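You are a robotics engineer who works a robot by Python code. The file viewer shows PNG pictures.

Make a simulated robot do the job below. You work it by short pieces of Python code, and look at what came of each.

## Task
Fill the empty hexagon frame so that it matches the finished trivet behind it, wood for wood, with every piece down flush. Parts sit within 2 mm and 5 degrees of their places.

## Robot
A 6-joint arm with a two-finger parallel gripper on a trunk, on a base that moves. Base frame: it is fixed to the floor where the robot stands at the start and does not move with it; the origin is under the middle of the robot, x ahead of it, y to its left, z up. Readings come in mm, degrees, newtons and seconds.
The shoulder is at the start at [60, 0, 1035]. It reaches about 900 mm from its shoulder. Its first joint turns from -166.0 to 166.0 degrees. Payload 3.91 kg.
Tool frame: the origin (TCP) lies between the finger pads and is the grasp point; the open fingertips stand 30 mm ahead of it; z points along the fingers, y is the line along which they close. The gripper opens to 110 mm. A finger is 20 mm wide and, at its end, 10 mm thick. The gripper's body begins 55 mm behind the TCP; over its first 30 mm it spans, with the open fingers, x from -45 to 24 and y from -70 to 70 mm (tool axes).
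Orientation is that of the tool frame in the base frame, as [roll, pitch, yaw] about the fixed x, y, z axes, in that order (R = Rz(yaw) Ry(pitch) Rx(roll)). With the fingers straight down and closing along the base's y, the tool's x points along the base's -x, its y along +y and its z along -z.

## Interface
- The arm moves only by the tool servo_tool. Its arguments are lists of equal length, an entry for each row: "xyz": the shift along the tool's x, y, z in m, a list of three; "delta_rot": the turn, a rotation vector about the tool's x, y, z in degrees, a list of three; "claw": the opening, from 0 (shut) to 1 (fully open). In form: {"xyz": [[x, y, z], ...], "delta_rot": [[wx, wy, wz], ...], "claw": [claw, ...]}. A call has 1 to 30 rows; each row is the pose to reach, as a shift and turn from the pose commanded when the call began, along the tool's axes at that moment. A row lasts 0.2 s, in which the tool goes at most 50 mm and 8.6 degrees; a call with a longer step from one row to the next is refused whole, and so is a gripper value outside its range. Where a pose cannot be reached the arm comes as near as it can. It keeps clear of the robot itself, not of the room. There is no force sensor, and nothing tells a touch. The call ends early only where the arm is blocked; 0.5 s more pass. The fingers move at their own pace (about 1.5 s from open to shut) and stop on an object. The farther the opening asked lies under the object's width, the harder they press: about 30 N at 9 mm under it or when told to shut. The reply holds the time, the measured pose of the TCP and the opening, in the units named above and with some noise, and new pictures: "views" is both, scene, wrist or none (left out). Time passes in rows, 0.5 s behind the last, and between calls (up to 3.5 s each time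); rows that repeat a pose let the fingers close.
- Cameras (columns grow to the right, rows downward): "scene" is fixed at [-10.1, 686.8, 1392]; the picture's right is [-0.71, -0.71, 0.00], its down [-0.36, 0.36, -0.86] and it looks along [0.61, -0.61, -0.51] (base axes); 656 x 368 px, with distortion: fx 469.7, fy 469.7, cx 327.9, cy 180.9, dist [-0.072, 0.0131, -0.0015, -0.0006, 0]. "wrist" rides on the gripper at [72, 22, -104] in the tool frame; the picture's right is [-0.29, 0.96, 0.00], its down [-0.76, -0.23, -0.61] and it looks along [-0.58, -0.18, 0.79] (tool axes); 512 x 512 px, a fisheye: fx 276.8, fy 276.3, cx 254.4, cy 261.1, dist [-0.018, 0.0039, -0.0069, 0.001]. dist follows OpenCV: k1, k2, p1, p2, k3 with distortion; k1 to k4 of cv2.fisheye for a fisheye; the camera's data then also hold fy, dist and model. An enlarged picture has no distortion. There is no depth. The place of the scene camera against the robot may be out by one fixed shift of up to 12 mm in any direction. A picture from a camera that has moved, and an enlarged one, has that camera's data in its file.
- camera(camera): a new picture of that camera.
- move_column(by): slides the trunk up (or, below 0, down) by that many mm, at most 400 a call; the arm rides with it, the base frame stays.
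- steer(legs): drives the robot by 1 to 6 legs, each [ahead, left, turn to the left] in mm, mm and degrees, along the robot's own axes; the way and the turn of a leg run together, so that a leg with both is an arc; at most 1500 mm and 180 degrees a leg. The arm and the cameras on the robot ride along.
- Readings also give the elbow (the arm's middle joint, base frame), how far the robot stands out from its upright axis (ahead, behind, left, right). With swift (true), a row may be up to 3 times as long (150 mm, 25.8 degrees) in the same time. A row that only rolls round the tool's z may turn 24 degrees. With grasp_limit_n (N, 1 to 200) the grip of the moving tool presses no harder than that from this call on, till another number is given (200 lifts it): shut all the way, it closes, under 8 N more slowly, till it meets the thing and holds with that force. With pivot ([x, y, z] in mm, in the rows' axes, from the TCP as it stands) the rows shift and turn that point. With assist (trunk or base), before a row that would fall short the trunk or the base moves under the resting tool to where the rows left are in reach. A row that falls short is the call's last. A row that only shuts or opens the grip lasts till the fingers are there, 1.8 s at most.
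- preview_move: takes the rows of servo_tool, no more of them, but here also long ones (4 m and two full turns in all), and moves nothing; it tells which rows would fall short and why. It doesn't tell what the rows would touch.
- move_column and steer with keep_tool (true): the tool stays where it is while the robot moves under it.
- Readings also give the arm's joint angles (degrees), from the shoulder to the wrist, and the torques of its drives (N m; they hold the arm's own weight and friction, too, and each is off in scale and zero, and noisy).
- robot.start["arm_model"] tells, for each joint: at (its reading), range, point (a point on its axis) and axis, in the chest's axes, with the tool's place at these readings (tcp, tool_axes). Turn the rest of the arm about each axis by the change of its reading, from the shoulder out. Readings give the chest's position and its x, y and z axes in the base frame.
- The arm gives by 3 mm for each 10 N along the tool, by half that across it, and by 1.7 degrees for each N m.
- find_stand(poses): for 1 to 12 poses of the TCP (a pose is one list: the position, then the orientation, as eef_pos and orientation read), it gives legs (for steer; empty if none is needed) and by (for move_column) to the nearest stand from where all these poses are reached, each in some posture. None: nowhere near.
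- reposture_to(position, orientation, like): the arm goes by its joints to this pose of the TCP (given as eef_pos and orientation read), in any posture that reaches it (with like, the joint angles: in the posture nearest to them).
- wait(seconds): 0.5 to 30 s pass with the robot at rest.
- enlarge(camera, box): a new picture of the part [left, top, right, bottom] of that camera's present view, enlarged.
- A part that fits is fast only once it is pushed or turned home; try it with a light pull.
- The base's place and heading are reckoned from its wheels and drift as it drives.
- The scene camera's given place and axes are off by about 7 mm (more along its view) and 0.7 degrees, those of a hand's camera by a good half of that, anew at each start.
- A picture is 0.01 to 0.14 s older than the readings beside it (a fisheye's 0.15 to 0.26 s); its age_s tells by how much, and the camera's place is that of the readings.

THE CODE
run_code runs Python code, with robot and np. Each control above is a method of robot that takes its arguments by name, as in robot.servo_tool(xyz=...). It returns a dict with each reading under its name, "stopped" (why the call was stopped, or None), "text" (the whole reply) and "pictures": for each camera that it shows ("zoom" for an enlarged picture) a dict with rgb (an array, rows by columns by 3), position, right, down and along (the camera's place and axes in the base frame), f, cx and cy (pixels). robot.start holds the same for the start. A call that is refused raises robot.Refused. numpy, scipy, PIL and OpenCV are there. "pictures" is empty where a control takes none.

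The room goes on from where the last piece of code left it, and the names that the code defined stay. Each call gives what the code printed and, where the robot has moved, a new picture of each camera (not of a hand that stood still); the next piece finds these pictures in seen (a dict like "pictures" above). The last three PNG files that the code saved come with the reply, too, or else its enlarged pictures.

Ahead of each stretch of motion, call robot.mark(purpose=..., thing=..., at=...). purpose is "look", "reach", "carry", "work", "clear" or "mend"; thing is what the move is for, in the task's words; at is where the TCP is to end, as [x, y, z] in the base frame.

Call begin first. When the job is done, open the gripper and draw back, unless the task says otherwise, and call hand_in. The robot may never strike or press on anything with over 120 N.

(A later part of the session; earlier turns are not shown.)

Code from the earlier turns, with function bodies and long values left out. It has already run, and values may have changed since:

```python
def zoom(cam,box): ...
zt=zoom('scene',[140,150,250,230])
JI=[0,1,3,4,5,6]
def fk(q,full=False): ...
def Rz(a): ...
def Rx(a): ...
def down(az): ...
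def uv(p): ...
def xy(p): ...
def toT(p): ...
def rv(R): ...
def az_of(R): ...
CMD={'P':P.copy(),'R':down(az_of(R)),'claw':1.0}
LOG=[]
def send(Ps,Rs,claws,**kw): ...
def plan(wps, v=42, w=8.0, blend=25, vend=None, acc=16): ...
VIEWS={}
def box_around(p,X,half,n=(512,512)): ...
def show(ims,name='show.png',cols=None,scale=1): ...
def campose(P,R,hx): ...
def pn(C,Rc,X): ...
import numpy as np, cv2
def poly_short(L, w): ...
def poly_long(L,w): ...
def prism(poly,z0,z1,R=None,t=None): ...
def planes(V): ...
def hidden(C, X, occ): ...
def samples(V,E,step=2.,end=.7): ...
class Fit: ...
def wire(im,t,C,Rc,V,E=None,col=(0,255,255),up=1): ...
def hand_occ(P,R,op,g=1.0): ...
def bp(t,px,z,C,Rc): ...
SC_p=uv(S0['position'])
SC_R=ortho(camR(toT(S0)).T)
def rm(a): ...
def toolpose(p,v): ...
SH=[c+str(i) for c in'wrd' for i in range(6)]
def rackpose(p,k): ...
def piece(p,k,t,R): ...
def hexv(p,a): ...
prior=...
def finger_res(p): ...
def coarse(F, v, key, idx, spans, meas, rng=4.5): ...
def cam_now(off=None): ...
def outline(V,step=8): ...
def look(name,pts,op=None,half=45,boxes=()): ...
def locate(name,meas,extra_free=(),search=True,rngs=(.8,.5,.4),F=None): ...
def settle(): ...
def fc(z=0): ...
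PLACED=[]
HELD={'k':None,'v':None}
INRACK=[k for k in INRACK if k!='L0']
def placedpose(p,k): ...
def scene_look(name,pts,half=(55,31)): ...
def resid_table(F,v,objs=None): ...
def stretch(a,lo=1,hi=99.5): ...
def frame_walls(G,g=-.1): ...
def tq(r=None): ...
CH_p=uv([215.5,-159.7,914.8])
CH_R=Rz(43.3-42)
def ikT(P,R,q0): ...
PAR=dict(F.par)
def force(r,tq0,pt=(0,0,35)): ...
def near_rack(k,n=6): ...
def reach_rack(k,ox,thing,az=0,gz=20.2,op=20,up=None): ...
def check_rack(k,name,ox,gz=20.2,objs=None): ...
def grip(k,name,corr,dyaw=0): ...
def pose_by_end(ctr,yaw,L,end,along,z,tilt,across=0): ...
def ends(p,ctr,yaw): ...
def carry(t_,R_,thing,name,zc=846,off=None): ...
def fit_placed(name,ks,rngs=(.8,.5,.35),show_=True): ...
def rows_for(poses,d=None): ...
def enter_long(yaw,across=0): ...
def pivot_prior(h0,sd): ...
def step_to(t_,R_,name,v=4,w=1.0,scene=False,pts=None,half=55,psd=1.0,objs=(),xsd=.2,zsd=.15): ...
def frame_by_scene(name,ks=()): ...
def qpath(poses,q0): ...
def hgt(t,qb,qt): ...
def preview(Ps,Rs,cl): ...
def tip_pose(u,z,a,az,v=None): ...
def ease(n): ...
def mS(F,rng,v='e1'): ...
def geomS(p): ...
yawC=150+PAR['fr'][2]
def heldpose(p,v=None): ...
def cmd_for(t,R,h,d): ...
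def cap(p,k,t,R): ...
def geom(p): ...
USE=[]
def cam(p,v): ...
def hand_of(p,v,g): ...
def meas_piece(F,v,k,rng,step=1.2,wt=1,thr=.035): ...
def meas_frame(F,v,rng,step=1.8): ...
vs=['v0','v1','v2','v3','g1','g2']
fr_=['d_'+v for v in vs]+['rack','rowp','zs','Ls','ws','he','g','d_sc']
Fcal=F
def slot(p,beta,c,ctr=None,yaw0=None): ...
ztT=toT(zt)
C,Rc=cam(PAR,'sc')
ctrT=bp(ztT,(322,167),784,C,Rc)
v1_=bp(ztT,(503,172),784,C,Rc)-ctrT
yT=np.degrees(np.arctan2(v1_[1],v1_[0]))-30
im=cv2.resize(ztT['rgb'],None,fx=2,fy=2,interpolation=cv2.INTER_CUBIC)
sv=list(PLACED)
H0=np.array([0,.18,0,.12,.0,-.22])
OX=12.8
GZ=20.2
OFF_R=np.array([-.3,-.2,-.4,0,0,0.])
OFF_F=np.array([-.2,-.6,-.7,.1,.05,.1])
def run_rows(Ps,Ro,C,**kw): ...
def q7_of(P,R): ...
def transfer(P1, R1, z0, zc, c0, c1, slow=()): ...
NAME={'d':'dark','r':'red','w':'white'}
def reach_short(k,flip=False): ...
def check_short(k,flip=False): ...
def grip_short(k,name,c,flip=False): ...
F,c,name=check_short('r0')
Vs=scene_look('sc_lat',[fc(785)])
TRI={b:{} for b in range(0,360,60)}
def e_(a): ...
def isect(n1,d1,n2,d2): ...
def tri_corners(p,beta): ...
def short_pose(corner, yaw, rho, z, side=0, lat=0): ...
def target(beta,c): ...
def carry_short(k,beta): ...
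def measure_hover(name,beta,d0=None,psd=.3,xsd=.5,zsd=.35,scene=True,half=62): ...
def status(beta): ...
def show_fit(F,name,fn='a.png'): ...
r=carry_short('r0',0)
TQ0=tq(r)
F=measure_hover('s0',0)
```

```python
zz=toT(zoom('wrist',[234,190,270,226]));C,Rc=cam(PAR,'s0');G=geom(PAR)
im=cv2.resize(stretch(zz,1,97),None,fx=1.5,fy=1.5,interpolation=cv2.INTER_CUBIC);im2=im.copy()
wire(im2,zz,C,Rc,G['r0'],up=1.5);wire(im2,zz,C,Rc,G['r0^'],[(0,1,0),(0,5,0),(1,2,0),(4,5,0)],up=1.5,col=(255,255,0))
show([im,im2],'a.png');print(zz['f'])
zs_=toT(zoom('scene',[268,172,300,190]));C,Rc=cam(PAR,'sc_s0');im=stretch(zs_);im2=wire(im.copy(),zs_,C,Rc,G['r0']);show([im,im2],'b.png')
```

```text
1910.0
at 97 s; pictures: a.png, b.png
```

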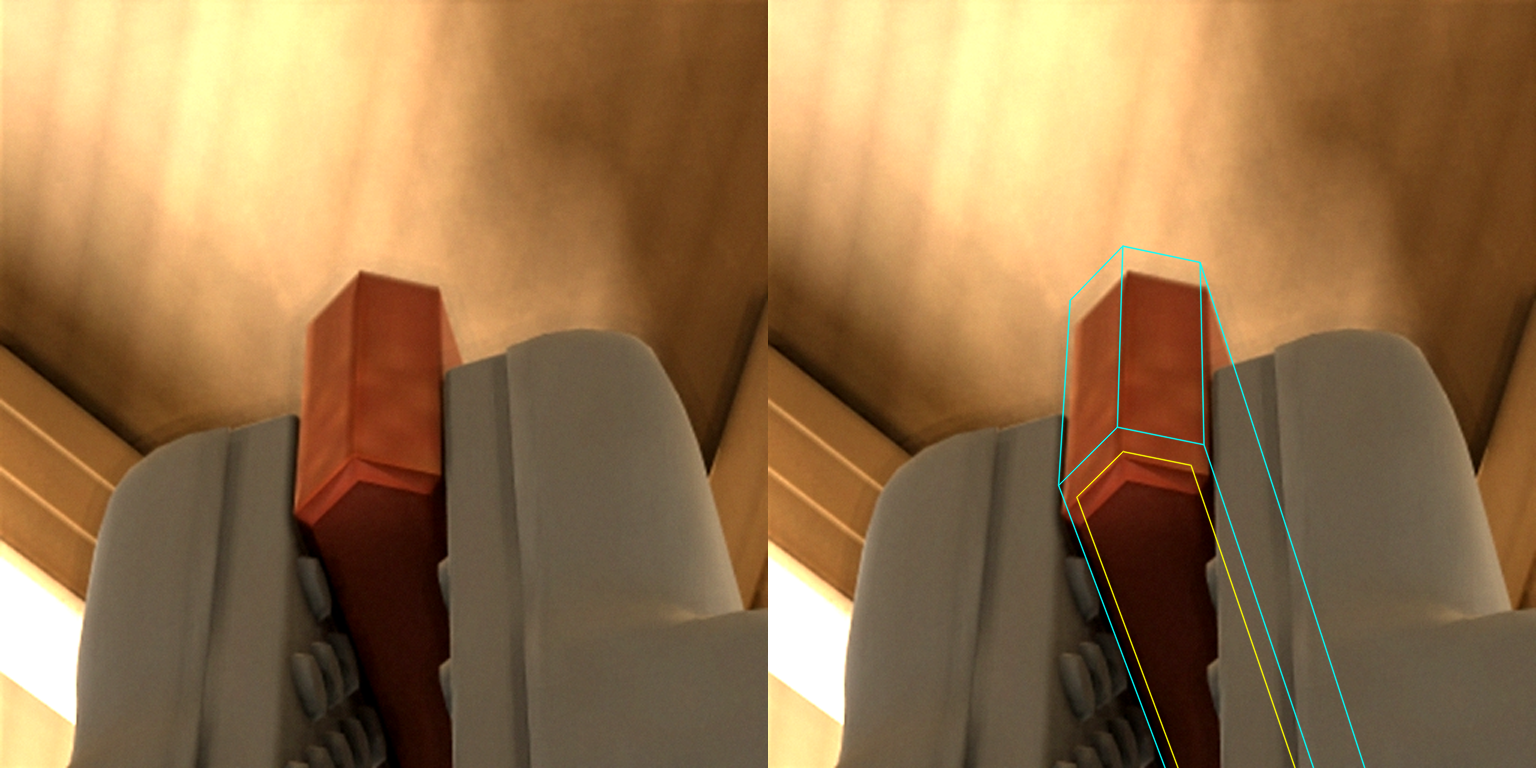

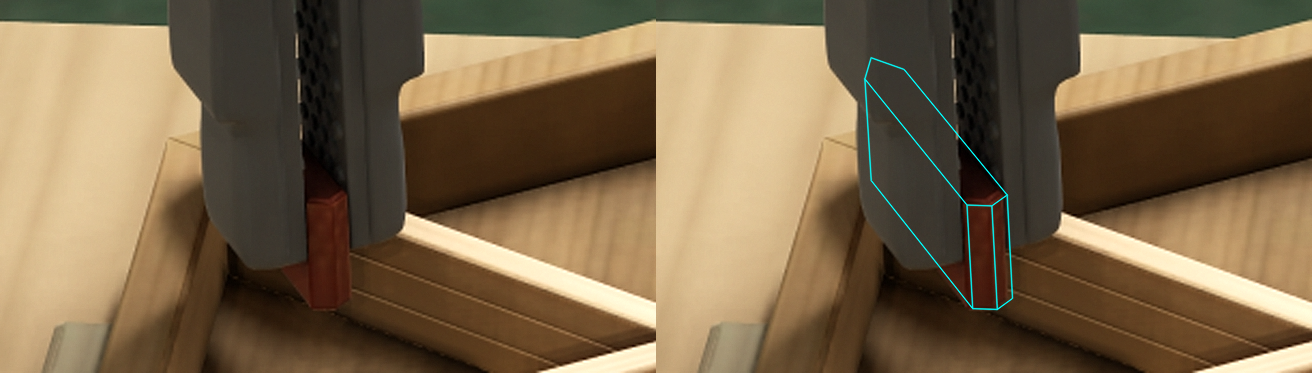

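```python
def meas_piece(F,v,k,rng,step=1.2,wt=1,thr=.035):
    p=F.par;G=F.geom(p);C,Rc=F.cam(p,v);V=G[k];Vc=G[k+'^'];ctr=V[:6].mean(0);inr=k in INRACK;held=k==HELD['k']
    N,d=planes(V);fv=N@C-d>0;Eb=[];Ec=[]
    for i in range(6):
        j=(i+1)%6
        if not fv[i]: (Eb if (N[i]+N[6])@(C-V[i])>0 else Ec).append((i,j,True))
        elif held: Eb.append((6+i,6+j,True))
        if fv[i]!=fv[i-1 if i else 5]: Eb.append((i,6+i,True))
    occ=hand_of(p,v,.9 if held else 1.2)
    for o in G:
        if o[0]!='F' and o[-1]!='^' and o!=k and (o[0]=='L' or np.linalg.norm(G[o][:6].mean(0)-ctr)<(160 if k[0]=='L' else 85)):
            if inr and o not in INRACK: continue
            occ.append((G[o],.4 if (inr or o==HELD['k']) else 0.));occ.append((G[o+'^'],.1))
    if not inr: occ+=frame_walls(G,0)
    keep=lambda X:((X[:,2]>p['zs']-10.5)|(not inr))&((k[0]!='L')|(np.linalg.norm((X-ctr)[:,:2],axis=1)>9))
    st=step*(1.5 if k[0]=='L' else 1)
    S=samples(V,Eb,st,.5)
    if held and k[0]!='L' and not v.startswith('sc'):   # the short end edges carry the place along the piece
        S=np.concatenate([S,samples(V,[e for e in Eb if e[1]-e[0]!=6 and np.linalg.norm(V[e[0]]-V[e[1]])<9],.2,.6)])
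    F.measure(v,VIEWS[v]['tiles'],k,V,S,occ,rng,keep,wt=wt,thr=thr)
    F.measure(v,VIEWS[v]['tiles'],k+'^',Vc,samples(Vc,Ec,st,.5),occ,rng,keep,wt=wt,thr=thr)
def hand_of(p,v,g):
    if v.startswith('sc'): return hand_occ(*VIEWS[v]['hand'],1.6) if 'hand' in VIEWS[v] else []
    return hand_occ(*toolpose(p,v),VIEWS[v].get('op',VIEWS[v]['claw']*110),g)
def measure_hover(name,beta,d0=None,psd=.25,xsd=1.5,zsd=.35,scene=True,half=62,again=False):
    k=HELD['k'];d0=OFF_F.copy() if d0 is None else d0.copy();HELD['v']=name
    nb=list(TRI[beta].values());longs=['L0','L1','L2'];USE[:]=['none']
    if not again:
        VIEWS[name]={'prior':(CMD['P'].copy(),CMD['R'].copy())};PAR['d_'+name]=d0
        G=geom(PAR);W=cam_now(d0);t,R=heldpose(PAR);sg=-1 if HELD['flip'] else 1
        boxes=[box_around(W,t+R@[sg*(PAR['Ls']/2-(8 if HELD['flip'] else -2)),0,-12],40)]
        pts=np.concatenate([outline(G[o],10) for o in['Fi','Fo']+longs+nb]);C=W['position'];pts=pts[np.linalg.norm(pts-C,axis=1)<205]
        look(name,pts,op=6.4,half=half,boxes=boxes)
    V=VIEWS[name];PAR['d_'+name]=d0;prior['d_'+name]=(d0.copy(),np.array([1.5,1.5,1,.2,.2,.3]))
    F=Fit(dict(PAR),prior,geom,cam)
    for o in longs: prior['p_'+o]=(np.r_[PAR['p_'+o][:3],-.75,0,0],np.array([.25,.25,.15,.08,.03,.03]))
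    for o in nb: prior['p_'+o]=(np.r_[PAR['p_'+o][:3],-.75,0,0],np.array([.4,.4,.8,.1,.1,.1]))
    ms=lambda rng:(meas_frame(F,name,rng),[meas_piece(F,name,o,rng) for o in longs])
    cs=coarse(F,name,'d_'+name,(0,1,2,5),[(2.8,15),(2.8,15),(1.6,7),(.5,3)],lambda:ms(1))
    for rng in(1.,.6): F.M=[];ms(rng);F.solve(['d_'+name],fs=rng/6,nfev=6)
    h0=PAR['h'].copy();prior['h']=(h0,np.array([5,.12,5,.15,psd,.15]));fr=['d_'+name,'h']+['p_'+o for o in longs+nb]
    coarse(F,name,'h',(0,),[(2.5,51)],lambda:meas_piece(F,name,k,1,step=.6))
    sn='sc_'+name
    if scene:
        if not again: scene_look(sn,[fc(790)])
        VIEWS[sn]['hand']=(*toolpose(F.par,name),6.4);F.par['fs_'+sn]=np.zeros(3);prior['fs_'+sn]=(np.zeros(3),np.array([.6,.6,.4]))
        for rng in(1.3,.8): F.M=[];meas_frame(F,sn,rng);[meas_piece(F,sn,o,rng) for o in longs];F.solve(['fs_'+sn],fs=.2,nfev=3)
    for rng in(.9,.55,.35):
        F.M=[];ms(min(rng,.6));meas_piece(F,name,k,min(rng,.6),step=.6)
        for o in nb: meas_piece(F,name,o,rng,step=1.)
        if scene: meas_piece(F,sn,k,rng*1.7,step=1.,wt=.6)
        q=F.solve(fr,fs=rng/6,nfev=6,extra=pivot_prior(h0,np.array([xsd,.2,zsd])))
    for a in fr+(['fs_'+sn] if scene else []): PAR[a]=F.par[a].copy()
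    print(name,'d',PAR['d_'+name],'h',PAR['h'],'dh',PAR['h']-h0,'sd',F.sd['h'][[0,2,4]],q[0],round(q[1],3),'tiles',len(V['tiles']),'coarse',round(cs[1],3),round(cs[2],3))
    return F
PAR['h']=np.array([-12.85,.18,20.36,.12,0,-.22])
F=measure_hover('s0',0,again=True);status(0);resid_table(F,'s0',['r0','r0^']);resid_table(F,'sc_s0');show_fit(F,'s0')
```

```text
s0 d [ 0.26 -0.63 -1.33 -0.01  0.33 -0.15] h [-14.61   0.15  20.33   0.15  -0.    -0.24] dh [-1.76 -0.03 -0.03  0.03 -0.   -0.02] sd [0.15 0.31 0.25] 1110 0.051 tiles 12 coarse 0.146 0.046
  sharp [-0.26 -0.03  1.97] blunt [-1.13 -0.22  2.01] Rr 53.28 roll,pitch [ 0.33 -0.04]
s0 r0  1-7s:-0.06(10) 6-7s:-0.02(25) 10-11s:+0.05(4) 11-6s:+0.01(25)
sc_s0 r0  1-7s:-0.07(5) 6-7s:-0.10(3) 10-11s:-0.58(1) 11-6s:-0.48(2)
at 97 s; pictures: a.png
```

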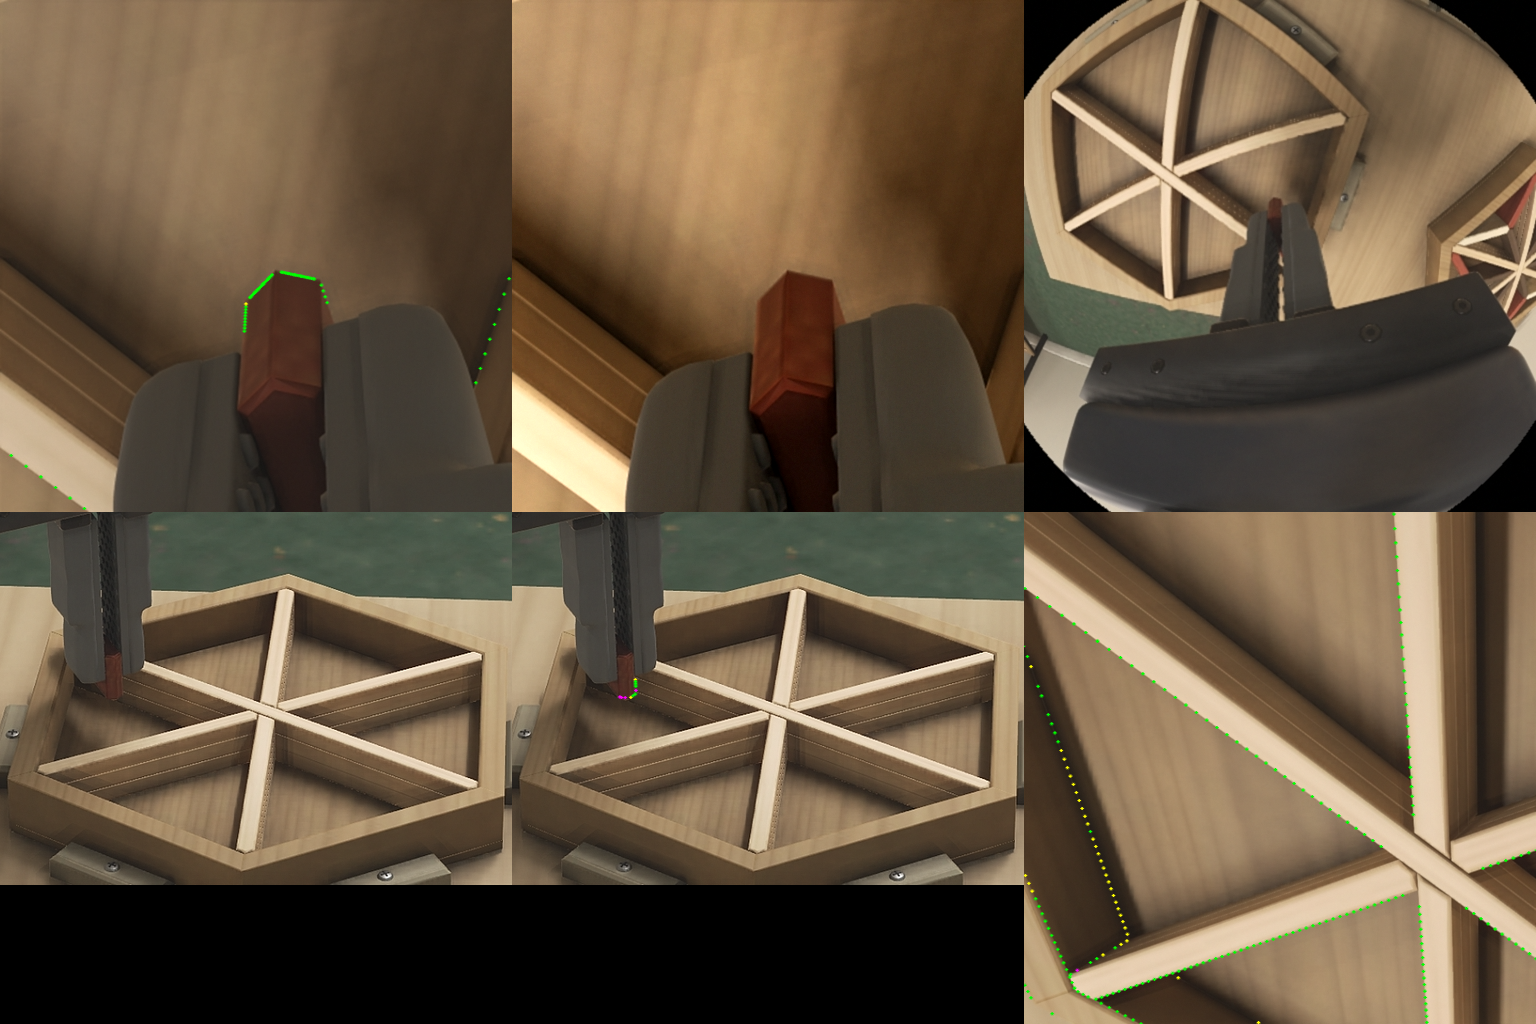

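```python
def move_short(beta,W,d=None):
    co,yaw,_=target(beta,HELD['k'][0])
    Ps,Rs=rows_for([short_pose(co,yaw,*w) for w in W],d);r=send(Ps,Rs,[0]*len(Ps),views='none');f=force(r,TQ0);print('  F',f);return f
f=move_short(0,[(1.1,1.8),(1.8,1.0),(1.8,-1.2),(1.8,-3.8),(1.8,-4.5)])
F=measure_hover('s0b',0,PAR['d_s0'],xsd=.15,zsd=.1,scene=False,half=70);status(0)
```

```text
t 98.3 rows 5 cmd [ 609.15 -450.62  821.53] err [ 2.42 -2.08 -0.73] rot [ 0.2   0.16 -0.09] open 5.5 q [22.5 45.4 68.9  0.4 65.6 39. ] 
  F [-0.73  0.07 -0.28]
s0b d [ 1.09 -0.71  1.15  0.17  0.23  0.12] h [-14.6    0.11  20.33   0.17   0.01  -0.27] dh [ 0.02 -0.04  0.    0.03  0.01 -0.03] sd [0.08 0.11 0.24] 1072 0.048 tiles 11 coarse 0.12 0.043
  sharp [ 1.35 -0.92 -2.1 ] blunt [ 0.51 -0.65 -1.99] Rr 53.26 roll,pitch [-0.15 -0.12]
at 98 s; pictures: scene, wrist, 505_zoom.png, 506_zoom.png, 507_zoom.png
```

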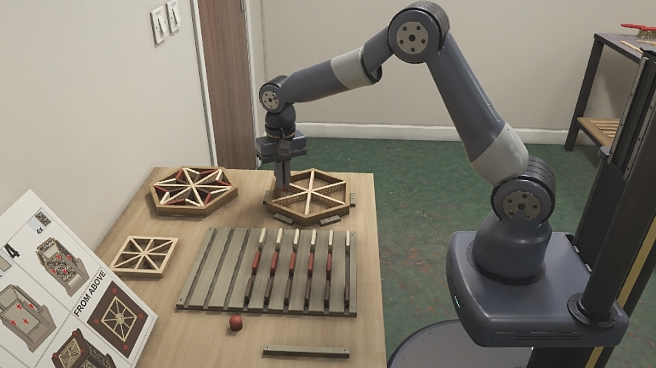

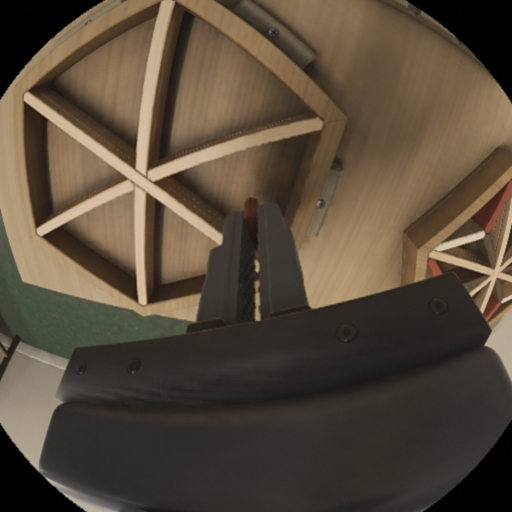

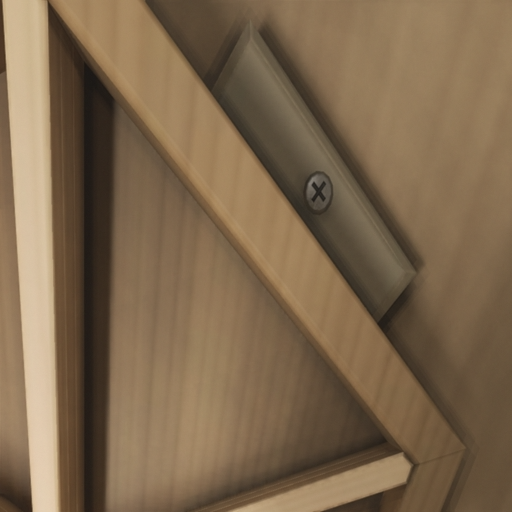

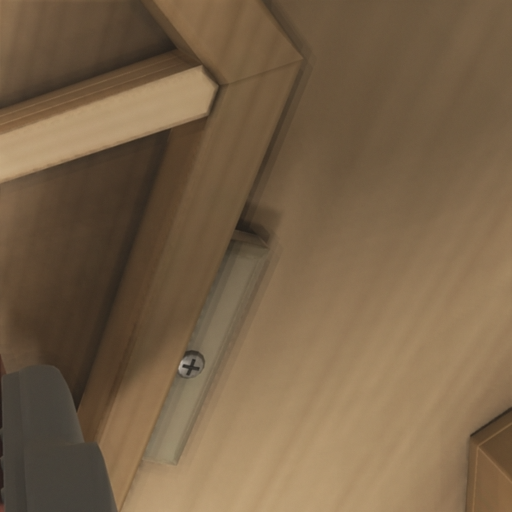

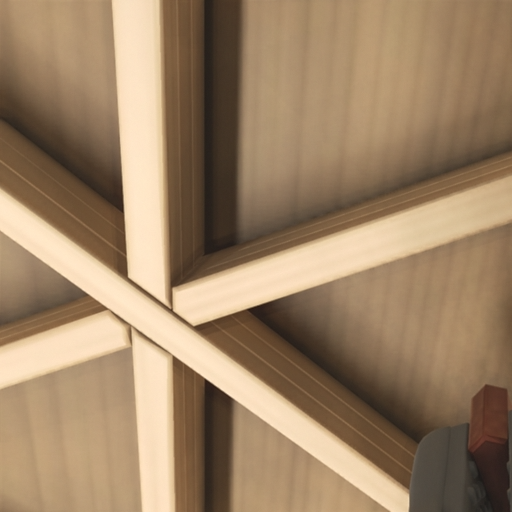

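```python
r=settle();print(force(r,TQ0))
F=measure_hover('s0c',0,PAR['d_s0b']-[0,0,2,0,0,0],xsd=.15,zsd=.1,scene=False,half=70);status(0)
def jerr(k):
    P,R=VIEWS[k]['prior'];q=[20,40,80,0,60,q7_of(P,R)];qc=ikT(P,R,q);return qc,ikT(*toolpose(PAR,k),q)-qc
for k in('h0','h1','h3','h4','h5','h6','b0','b1','b2','b3','b4','b5','b6','c0','c1','c2','c3','s0','s0b','s0c'):
    qc,e=jerr(k);print(k,qc,'err',e,'d',PAR['d_'+k][:3],VIEWS[k]['W']['age_s'])
```

```text
[-1.08  0.32  0.26]
s0c d [ 1.16 -0.8  -1.56  0.34  0.3   0.03] h [-14.6    0.1   20.32   0.18   0.01  -0.27] dh [-0.01 -0.01 -0.    0.01 -0.   -0.  ] sd [0.08 0.11 0.24] 1050 0.044 tiles 11 coarse 0.159 0.046
  sharp [ 1.39 -0.89 -4.94] blunt [ 0.53 -0.71 -4.66] Rr 53.27 roll,pitch [-0.17 -0.31]
h0 [ 21.36  38.24  79.74  -0.02  62.02 130.14] err [ 0.13 -0.14  0.45  0.01 -0.24 -0.06] d [-2.22 -0.29 -1.01] 0.25
h1 [ 21.19  38.79  79.37  -0.02  61.84 130.46] err [ 0.14 -0.15  0.4  -0.03 -0.2  -0.2 ] d [-2.12 -0.59 -0.69] 0.229
h3 [ 19.68  40.3   77.44  -3.4   64.68 133.52] err [ 0.13  0.01  0.05  0.18 -0.31 -0.03] d [ 0.51 -0.67 -0.45] 0.226
h4 [ 19.48  40.55  77.43  -4.14  65.29 133.9 ] err [ 0.04  0.02  0.11  0.03 -0.39  0.03] d [ 0.52 -0.39 -0.76] 0.237
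h5 [ 19.29  41.17  76.93  -4.61  65.77 134.37] err [ 0.16  0.04  0.11  0.32 -0.39 -0.3 ] d [ 0.38 -0.43 -1.01] 0.248
h6 [ 19.26  42.73  77.68  -4.7   63.47 134.6 ] err [ 0.15  0.05  0.08  0.22 -0.32 -0.23] d [ 0.2  -0.67 -0.94] 0.235
b0 [20.83 34.68 85.83  1.11 59.73 70.3 ] err [-0.02  0.02  0.25  0.23 -0.33 -0.19] d [-0.28  1.01 -1.35] 0.245
b1 [20.81 35.53 86.2   0.35 58.25 70.78] err [-0.04 -0.18  0.12 -0.01 -0.01 -0.11] d [-0.41  0.43  0.83] 0.225
b2 [20.81 35.53 86.2   0.35 58.25 70.78] err [-0.09  0.    0.12 -0.06 -0.18  0.03] d [-0.06  0.59 -0.59] 0.233
b3 [20.96 36.07 86.48  0.91 57.54 70.28] err [-0.13 -0.08  0.16 -0.28 -0.19  0.11] d [-0.26  0.29 -0.13] 0.241
b4 [21.34 35.69 85.87  2.24 58.99 69.35] err [ 0.13  0.18 -0.1   0.06  0.18 -0.38] d [-0.5  -0.75 -0.96] 0.25
b5 [21.88 36.51 86.04  3.47 58.21 68.16] err [ 0.19  0.1   0.01  0.16  0.06 -0.54] d [-0.75 -0.8  -0.8 ] 0.235
b6 [21.91 37.6  86.53  3.53 56.64 68.01] err [ 0.09  0.12 -0.12  0.08  0.2  -0.44] d [-0.22 -0.38 -0.43] 0.232
c0 [23.39 32.12 91.23 -0.13 55.2   8.47] err [ 0.4   0.24 -0.02  0.39  0.08 -0.72] d [-1.21 -1.54 -1.75] 0.229
c1 [22.98 32.33 91.98 -0.5  54.04  9.13] err [ 0.17  0.25 -0.26  0.12  0.31 -0.38] d [ 0.02 -1.02 -0.72] 0.257
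c2 [23.31 33.46 91.07  0.   55.31  8.58] err [ 0.27  0.11 -0.14  0.35  0.14 -0.71] d [-0.1  -1.06 -0.21] 0.253
c3 [23.32 35.2  91.6   0.   53.04  8.57] err [ 0.12 -0.03  0.12  0.01 -0.1  -0.32] d [-0.76 -0.61 -0.26] 0.248
s0 [22.24 44.9  68.5   0.   66.44 39.57] err [ 0.    0.32 -0.32 -0.14  0.3   0.21] d [ 0.26 -0.63 -1.33] 0.229
s0b [22.22 45.03 69.54  0.25 65.04 39.27] err [ 0.06  0.22 -0.63  0.08  0.68 -0.21] d [ 1.09 -0.71  1.15] 0.239
s0c [22.22 45.03 69.54  0.25 65.04 39.27] err [ 0.12  0.52 -0.63  0.23  0.52 -0.24] d [ 1.16 -0.8  -1.56] 0.246
at 99 s; pictures: scene, wrist, 519_zoom.png, 520_zoom.png, 521_zoom.png
```

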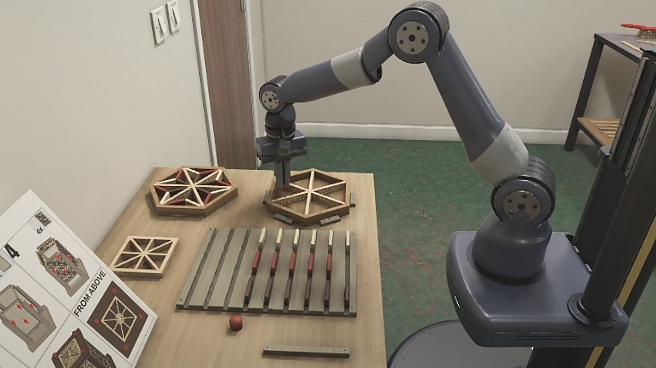

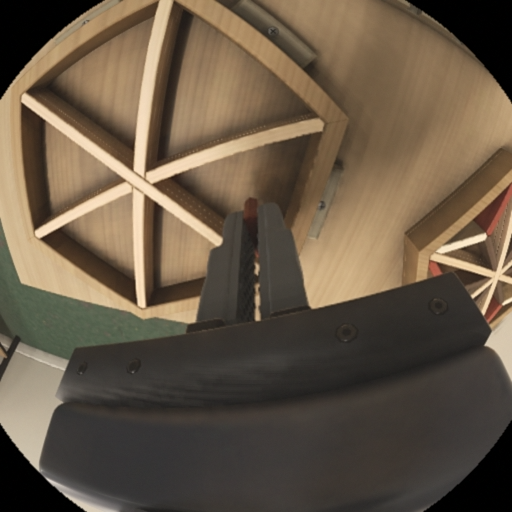

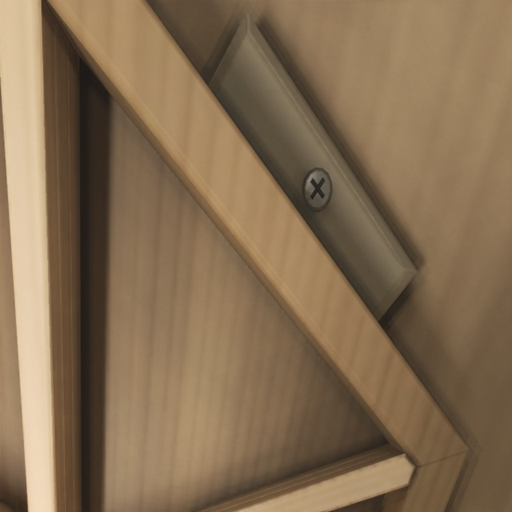

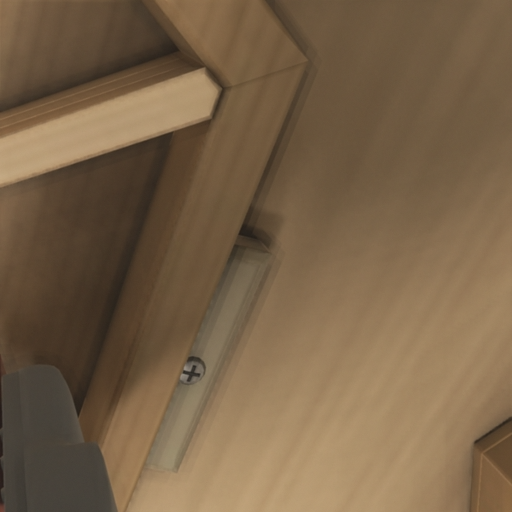

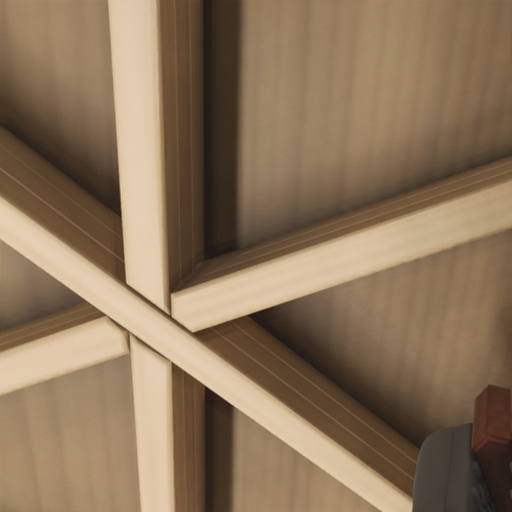

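```python
rowsL=[];qp=None
for c,R_,r in LOG:
    q=np.array(r['joint angles'])[JI];qc=ikT(c,R_,q);Pf,Rf=fk(q);Pf=CH_R@Pf+CH_p;Rf=CH_R@Rf
    ch=uv(r['chest position'])-CH_p
    if qp is None or np.abs(qc-qp).max()>1e-3:
        print('%5.1f'%r['clock'],'dq',np.round(qc-(qc if qp is None else qp),1),'e',q-qc,'xyz',np.round(Pf-c,1),'rot',np.round(rv(Rf@R_.T),1),'ch',np.round(ch,1),r['trunk travel left (down, up)'][0])
    qp=qc
```

```text
7.5 dq [0. 0. 0. 0. 0. 0.] e [ 0.19 -0.05  0.03  0.21  0.11 -0.38] xyz [-0.6 -0.8  0.2] rot [0.2 0.1 0.1] ch [ 0.4 -0.6 -0.1] -355.0
  9.1 dq [ -6.4  18.  -20.5   0.    2.5  36.4] e [ 0.26  0.04  0.04 -0.19 -0.08 -0.06] xyz [ 0.4 -3.2 -0.6] rot [-0.2 -0.  -0.2] ch [0.1 0.2 0.4] -355.0
 10.4 dq [-4.1  4.5  1.2  0.  -5.6  4.5] e [ 0.19 -0.22  0.07 -0.19  0.24 -0.31] xyz [-0.4 -2.6  1.8] rot [-0.2  0.1  0.2] ch [0.1 0.3 0.4] -355.0
 11.8 dq [-0.  -0.1  0.3  0.  -0.1  0. ] e [ 0.1  -0.18  0.1  -0.19  0.17  0.27] xyz [-0.6 -1.8  1.2] rot [-0.2  0.1 -0.3] ch [-0.   0.3  0.4] -355.0
 14.8 dq [ 30.6 -12.9  18.5  -0.   -5.6  29.3] e [ 0.34 -0.14  0.16  0.02  0.18 -0.34] xyz [-2.4 -2.1  0.4] rot [ 0.1  0.2 -0. ] ch [-0.4  1.4  0. ] -355.0
 15.7 dq [-0.2  0.6 -0.4  0.  -0.2  0.3] e [ 0.41 -0.19  0.13  0.02  0.26 -0.56] xyz [-2.6 -2.7  1. ] rot [0.1 0.2 0.1] ch [-0.3  1.3  0. ] -355.0
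 17.4 dq [-0.   2.   1.1 -0.  -3.1  0.2] e [ 0.33 -0.79 -0.81  0.02  1.7  -0.24] xyz [ 0.1 -2.9 10.6] rot [ 0.   0.1 -0.1] ch [-1.   0.2 -0.4] -355.0
 19.8 dq [-1.5 -0.5 -3.1 -3.4  6.   2.9] e [ 0.32 -0.   -0.24  0.2   0.02 -0.12] xyz [ 0.7 -2.5  1.1] rot [ 0.1 -0.3 -0.3] ch [ 0.1 -0.5 -0.1] -355.0
 20.9 dq [-0.2  0.2 -0.  -0.7  0.6  0.4] e [ 0.32 -0.15 -0.03  0.04 -0.09  0.  ] xyz [-0.2 -2.7  1.4] rot [-0.1 -0.3 -0.3] ch [ 0.2 -0.5 -0.1] -355.0
 22.3 dq [-0.2  0.6 -0.5 -0.5  0.5  0.5] e [ 0.41 -0.07 -0.03  0.31 -0.07 -0.27] xyz [-0.4 -2.5  0.6] rot [ 0.2 -0.2 -0.3] ch [ 0.2 -0.4 -0.1] -355.0
 23.8 dq [-0.   0.7  0.3 -0.  -1.1  0.1] e [ 0.34 -0.09 -0.07  0.25  0.09 -0.39] xyz [-0.5 -2.   1.1] rot [ 0.2 -0.1 -0.1] ch [ 0.2 -0.6 -0.1] -355.0
 24.8 dq [ 0.   0.8  0.4 -0.  -1.2  0.1] e [ 0.44 -0.03 -0.08  0.2   0.03 -0.3 ] xyz [-0.6 -3.1  0.6] rot [ 0.2 -0.1 -0.2] ch [ 0.2 -0.5 -0.1] -355.0
 28.9 dq [-27.5  20.2 -38.9   4.7  14.9 -34.8] e [ 0.35 -0.34  0.26  0.21 -0.04 -0.06] xyz [-0.1 -3.1  2.2] rot [ 0.2 -0.1 -0.3] ch [0.5 0.7 0.6] -355.0
 30.2 dq [ 0.   0.2 -0.4 -0.   0.2 -0.2] e [ 0.34 -0.05 -0.15  0.21  0.09 -0.4 ] xyz [ 1.  -2.9  1.4] rot [ 0.2 -0.1  0. ] ch [0.7 0.7 0.6] -355.0
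 33.2 dq [ 29.1 -28.5  47.5   1.1 -18.8 -29.3] e [ 0.17 -0.08  0.07 -0.01 -0.03 -0.1 ] xyz [-0.7 -1.3  0.3] rot [-0.  -0.  -0.1] ch [-0.5  0.8  0.6] -355.0
 35.6 dq [-0.   0.8  0.4 -0.8 -1.5  0.5] e [ 0.09 -0.03 -0.1  -0.25  0.05  0.12] xyz [ 0.  -1.6  0.7] rot [-0.2  0.  -0.1] ch [-0.6  1.   0.6] -355.0
 37.4 dq [ 0.2  0.5  0.3  0.6 -0.7 -0.5] e [ 0.04 -0.17 -0.08 -0.61 -0.04  0.42] xyz [ 0.2 -2.3  1.7] rot [-0.6 -0.1 -0.1] ch [-0.7  1.   0.6] -355.0
 38.9 dq [ 0.4 -0.4 -0.6  1.3  1.5 -0.9] e [ 0.36  0.11 -0.27 -0.04  0.41 -0.35] xyz [-0.7 -2.9  0.4] rot [0.1 0.2 0. ] ch [-0.6  0.7  0.6] -355.0
 40.5 dq [ 0.5  0.8  0.2  1.2 -0.8 -1.2] e [ 0.32 -0.01 -0.24 -0.07  0.29 -0.26] xyz [-0.3 -2.8  1.2] rot [-0.  0. -0.] ch [-0.5  0.8  0.5] -355.0
 41.4 dq [ 0.   0.6  0.3  0.  -0.9 -0.1] e [ 0.29  0.17 -0.32 -0.1   0.29 -0.26] xyz [ 0.  -2.8  0.1] rot [-0.   0.1  0. ] ch [-0.6  0.8  0.6] -355.0
 42.6 dq [ 0.   0.5  0.2  0.  -0.7 -0. ] e [ 0.19  0.   -0.23 -0.03  0.26 -0.31] xyz [ 0.2 -1.8  1.1] rot [-0.   0.   0.2] ch [-0.7  0.6  0.6] -355.0
 47.1 dq [-31.7  19.5 -36.3  -3.5  16.1  33.3] e [ 0.26 -0.45  0.78  0.01 -0.44 -0.17] xyz [-1.6 -3.   0.5] rot [ 0.  -0.1 -0.1] ch [0.1 0.1 0.6] -355.0
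 48.3 dq [ 0.   0.1 -0.4 -0.   0.3 -0. ] e [ 0.33 -0.45  0.8   0.01 -0.36 -0.15] xyz [-1.8 -3.9  0.4] rot [ 0.  -0.  -0.2] ch [0.1 0.1 0.6] -355.0
 52.3 dq [-42.  -16.1  28.1   0.1 -12.3 -48.1] e [ 0.3  -0.37  0.47 -0.05  0.11  0.04] xyz [ 0.4 -4.   0.9] rot [-0.2  0.1 -0.3] ch [-0.3  1.3 -0.2] -355.0
 53.9 dq [ 1.1 -0.1  3.4  0.  -3.3 -1.1] e [ 0.43 -0.4   0.35 -0.05  0.15 -0.09] xyz [ 1.6 -4.1  1.7] rot [-0.1  0.  -0.3] ch [-0.3  1.3 -0.2] -355.0
 59.2 dq [-33.9  23.2  17.7 -94.1  31.3 111.2] e [ 0.11 -0.3   0.74 -0.18 -0.07  0.61] xyz [ 0.4 -3.2  1. ] rot [0.2 0.1 0.1] ch [-0.8  1.5 -0.2] -355.0
 60.6 dq [ 0.1 -0.   0.1 -0.1 -0.   0.1] e [ 0.18 -0.17  0.55 -0.26 -0.04  0.55] xyz [ 1.  -2.6  0.5] rot [ 0.2 -0.   0.1] ch [-0.9  1.6 -0.6] -355.0
 63.9 dq [   0.    -0.7    0.3    0.    -0.  -180.4] e [ 0.28 -0.29  0.56 -0.27 -0.02  0.43] xyz [ 1.7 -2.7  1.4] rot [ 0.2 -0.  -0. ] ch [-0.8  1.7 -0.6] -355.0
 65.0 dq [-0.   0.6 -0.3 -0.   0.   0.4] e [ 0.08 -0.43  0.73 -0.16  0.06  0.57] xyz [ 0.3 -3.   2.3] rot [ 0.3 -0.1  0.1] ch [-0.9  1.6 -0.6] -355.0
 65.4 dq [-0.   0.1 -0.1 -0.   0.   0.1] e [ 0.18 -0.26  0.69 -0.26  0.25  0.7 ] xyz [ 0.9 -3.4  1.9] rot [ 0.3 -0.3 -0. ] ch [-0.9  1.6 -0.6] -355.0
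 71.7 dq [  39.7  -17.2  -28.9   94.1  -26.  -117.5] e [ 0.16 -0.44  0.88  0.   -0.85 -0.25] xyz [-0.3 -2.4 -0.3] rot [ 0.3 -0.3  0.1] ch [0.7 2.4 0.8] -355.0
 73.4 dq [ 0.1  0.4  0.   0.  -0.5 -0.1] e [ 0.38 -0.38  0.43  0.4   0.03 -0.57] xyz [ 0.  -3.1  1.4] rot [0.2 0.3 0. ] ch [0.7 2.4 0.8] -355.0
 77.1 dq [ 31.8 -21.6  26.1   0.   -4.6  77.4] e [-0.12 -0.28  0.13 -0.1   0.2   0.47] xyz [-1.4  0.2  1.3] rot [-0.1  0.  -0.3] ch [0.7 1.8 0.8] -355.0
 81.2 dq [36.2  6.2 -5.1 -0.1 -2.5 65.2] e [ 0.41  0.08 -0.23  0.13  0.3  -0.37] xyz [-0.6 -2.7  0.5] rot [ 0.2  0.1 -0.1] ch [-0.6  0.3  0.7] -355.0
 82.9 dq [-0.4  0.2  0.8 -0.4 -1.2  0.7] e [ 0.12  0.17 -0.48 -0.1   0.46 -0.03] xyz [ 1.  -1.8  0.9] rot [-0.   0.2 -0. ] ch [-0.6  0.3  0.7] -355.0
 85.1 dq [ 0.3  1.1 -0.9  0.5  1.3 -0.6] e [ 0.29  0.04 -0.27 -0.    0.19 -0.18] xyz [ 0.3 -2.5  0.9] rot [-0.  -0.  -0.1] ch [-0.4  0.3  0.7] -355.0
 86.0 dq [ 0.   0.5  0.1  0.  -0.6 -0. ] e [ 0.28  0.01 -0.17 -0.    0.23 -0.17] xyz [-0.4 -2.2  0.7] rot [ 0.   0.1 -0.1] ch [-0.5  0.2  0.7] -355.0
 87.1 dq [-0.   0.7  0.3  0.  -1.   0. ] e [ 0.19  0.01 -0.03 -0.1   0.09 -0.18] xyz [-0.8 -1.6  0.1] rot [-0.1  0.1  0. ] ch [-0.5  0.2  0.6] -355.0
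 87.6 dq [ 0.   0.5  0.2  0.  -0.7 -0. ] e [ 0.28 -0.2   0.1  -0.1  -0.04 -0.17] xyz [-1.1 -2.2  1.1] rot [-0.1 -0.1 -0.1] ch [-0.7  0.3  0.7] -355.0
 92.7 dq [-36.8 -11.   16.7  -0.   -5.5  96.6] e [ 0.06 -0.21  0.12 -0.09  0.08 -0.04] xyz [-0.7 -0.8  0.8] rot [-0.1 -0.   0. ] ch [-0.8  0.8  0.7] -355.0
 93.6 dq [ 0.2  0.  -0.  -0.   0.  -0.2] e [-0.07 -0.13  0.05 -0.19  0.07  0.18] xyz [-0.3 -0.2  0.6] rot [-0.1 -0.   0. ] ch [-0.8  0.8  0.7] -355.0
 96.9 dq [ 35.5  20.7 -39.7   0.   18.9 -65.4] e [ 0.16  0.2  -0.3  -0.2   0.26  0.33] xyz [-0.1 -2.2 -0.3] rot [-0.1  0.2 -0.4] ch [-0.3  0.1  0.7] -355.0
 98.3 dq [-0.   0.1  1.   0.3 -1.4 -0.3] e [ 0.28  0.37 -0.64  0.15  0.56 -0.27] xyz [ 0.7 -2.5 -0.2] rot [ 0.2  0.2 -0.1] ch [-0.3  0.1  0.6] -355.0
at 99 s; pictures: none, as the robot has not moved
```

```python
f=move_short(0,[(1.4,-7),(1.3,-12),(1.1,-17),(.6,-19.8),(-.1,-20.4),(-.25,-21.0)],PAR['d_s0c']+[.15,0,0,0,0,0])
def release_short(beta):
    k=HELD['k'];co,yaw,_=target(beta,k[0]);t,R=short_pose(co,yaw,.15,0)
    PAR['p_'+k]=np.array([t[0],t[1],az_of(R),-.75,0,0]);PLACED.append(k);TRI[beta][k[0]]=k;HELD['k']=None
    robot.mark(purpose='clear',thing=NAME[k[0]]+' short piece, seated',at=[float(a) for a in xy(CMD['P']+[0,0,28])])
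    r=send([CMD['P']],[CMD['R']],[10.2/110],views='none');print('  F after',force(r,TQ0));return r
r=settle();print(force(r,TQ0))
F=measure_hover('s0d',0,PAR['d_s0c'],xsd=.15,zsd=.1,scene=True,half=70);status(0);print(PAR['fs_sc_s0'],PAR['fs_sc_s0d']);show_fit(F,'s0d')
```

```text
t 100.1 rows 6 cmd [ 609.16 -452.17  805.25] err [ 0.47 -2.69  0.55] rot [0.13 0.28 0.21] open 5.5 q [22.5 46.5 69.9 -0.1 63.3 39.2] 
  F [-0.37  0.04  1.23]
[-0.13  0.03  1.91]
s0d d [-0.02 -0.17 -0.9   0.19  0.36  0.3 ] h [-14.45   0.09  20.37   0.18   0.08  -0.28] dh [ 0.15 -0.01  0.05 -0.    0.07 -0.01] sd [0.08 0.11 0.24] 1043 0.045 tiles 11 coarse 0.146 0.044
  sharp [  1.55   0.46 -20.35] blunt [  0.4    0.79 -20.38] Rr 53.55 roll,pitch [0.13 0.03]
[-0.2   0.19 -0.24] [ 0.17 -0.07 -0.14]
at 101 s; pictures: scene, wrist, a.png
```

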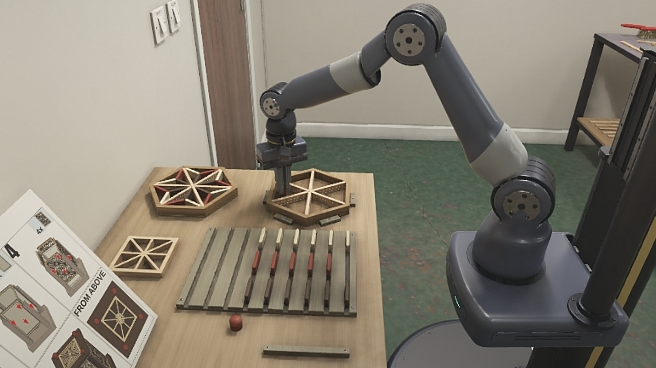

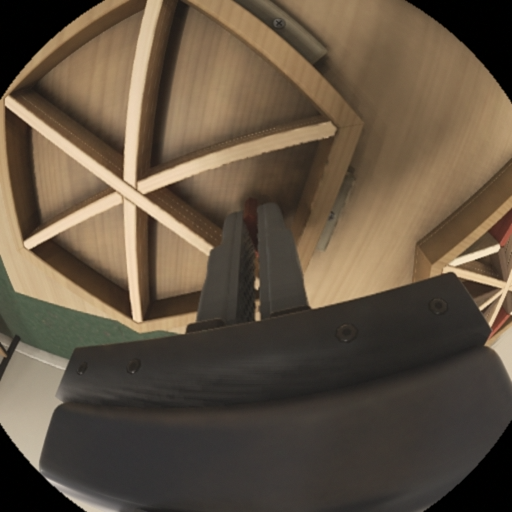

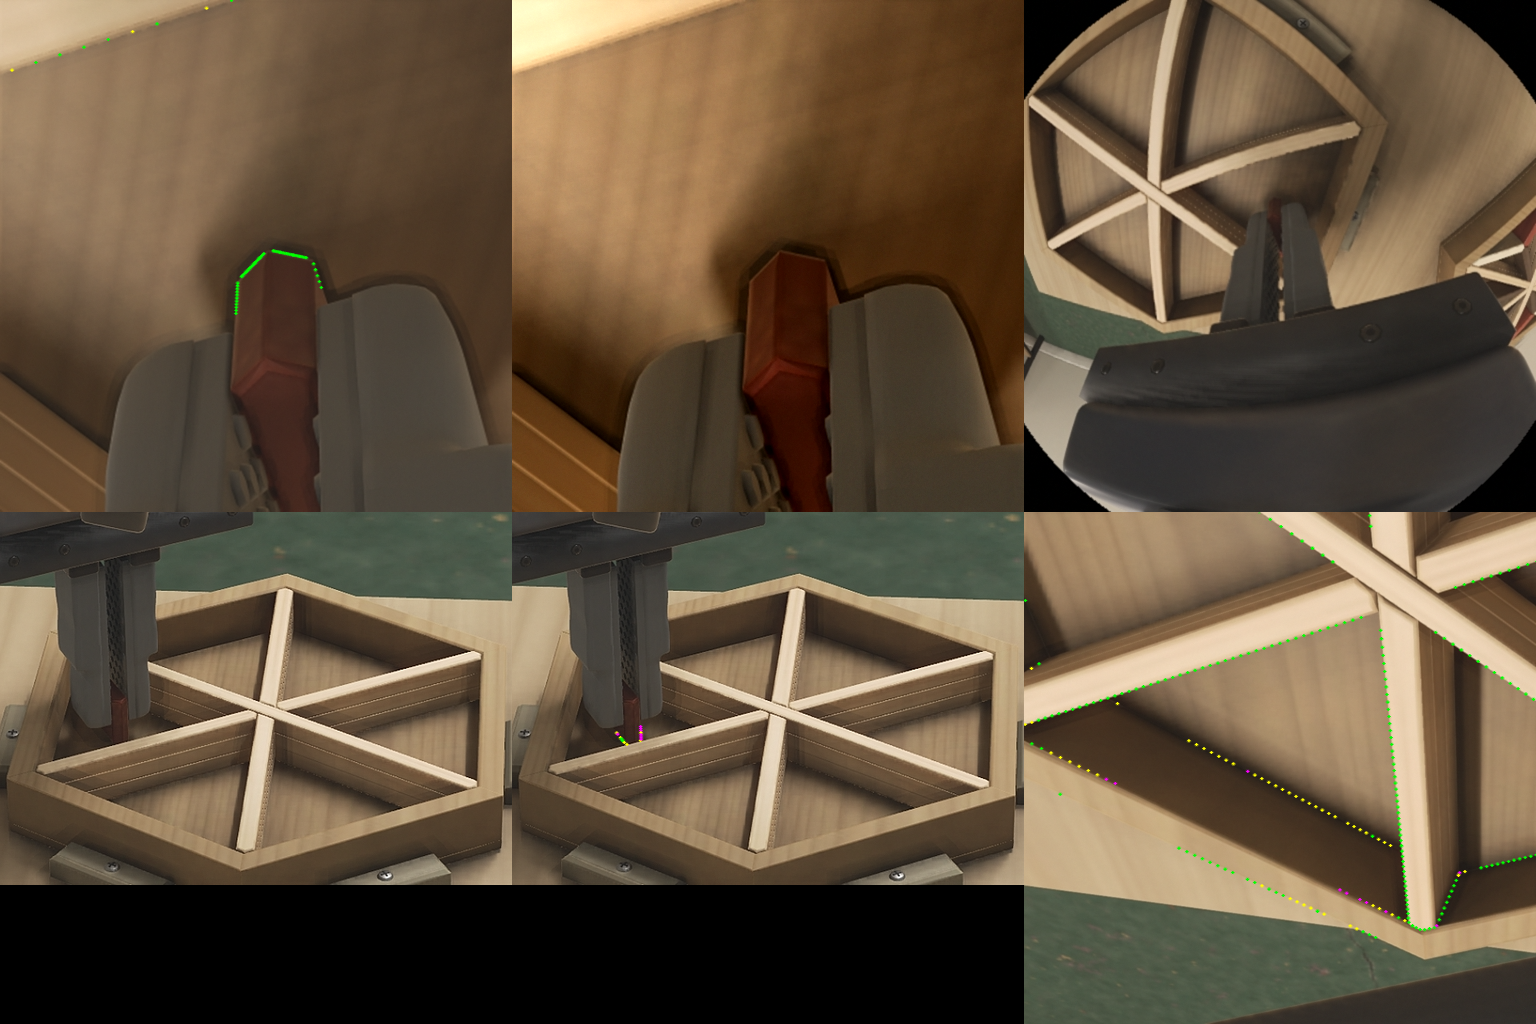

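```python
ROWS=[]
_send=send
def send(Ps,Rs,claws,**kw):
    ROWS.append((len(LOG),[np.array(p) for p in Ps],list(Rs)));return _send(Ps,Rs,claws,**kw)
def along_force(beta,f): return Rz(-target(beta,HELD['k'][0])[1])@f
f=move_short(0,[(.7,-20.1),(-.2,-20.2),(-.7,-20.4)]);print(along_force(0,f))
r=settle();print(along_force(0,force(r,TQ0)))
F=measure_hover('s0e',0,PAR['d_s0d'],xsd=.15,zsd=.1,scene=True,half=70);status(0);print(PAR['fs_sc_s0e'])
```

```text
t 101.4 rows 3 cmd [ 610.83 -453.83  805.22] err [ 0.42 -2.22  0.38] rot [-0.07 -0.04 -0.03] open 5.5 q [22.7 46.5 69.8  0.1 63.  39.5] 
  F [-1.27  0.18  0.06]
[0.78 1.01 0.06]
[ 1.    1.42 -0.12]
s0e d [-0.45  0.62 -1.04  0.17  0.15  0.23] h [-14.45   0.08  20.37   0.18   0.08  -0.28] dh [ 0.01 -0.01 -0.   -0.   -0.   -0.01] sd [0.08 0.11 0.24] 1030 0.045 tiles 11 coarse 0.161 0.046
  sharp [  0.25  -0.15 -20.45] blunt [ -0.94  -0.19 -20.56] Rr 53.60 roll,pitch [-0.18  0.12]
[ 0.24 -0.32 -0.32]
at 102 s; pictures: scene, wrist, 551_zoom.png, 552_zoom.png, 553_zoom.png
```

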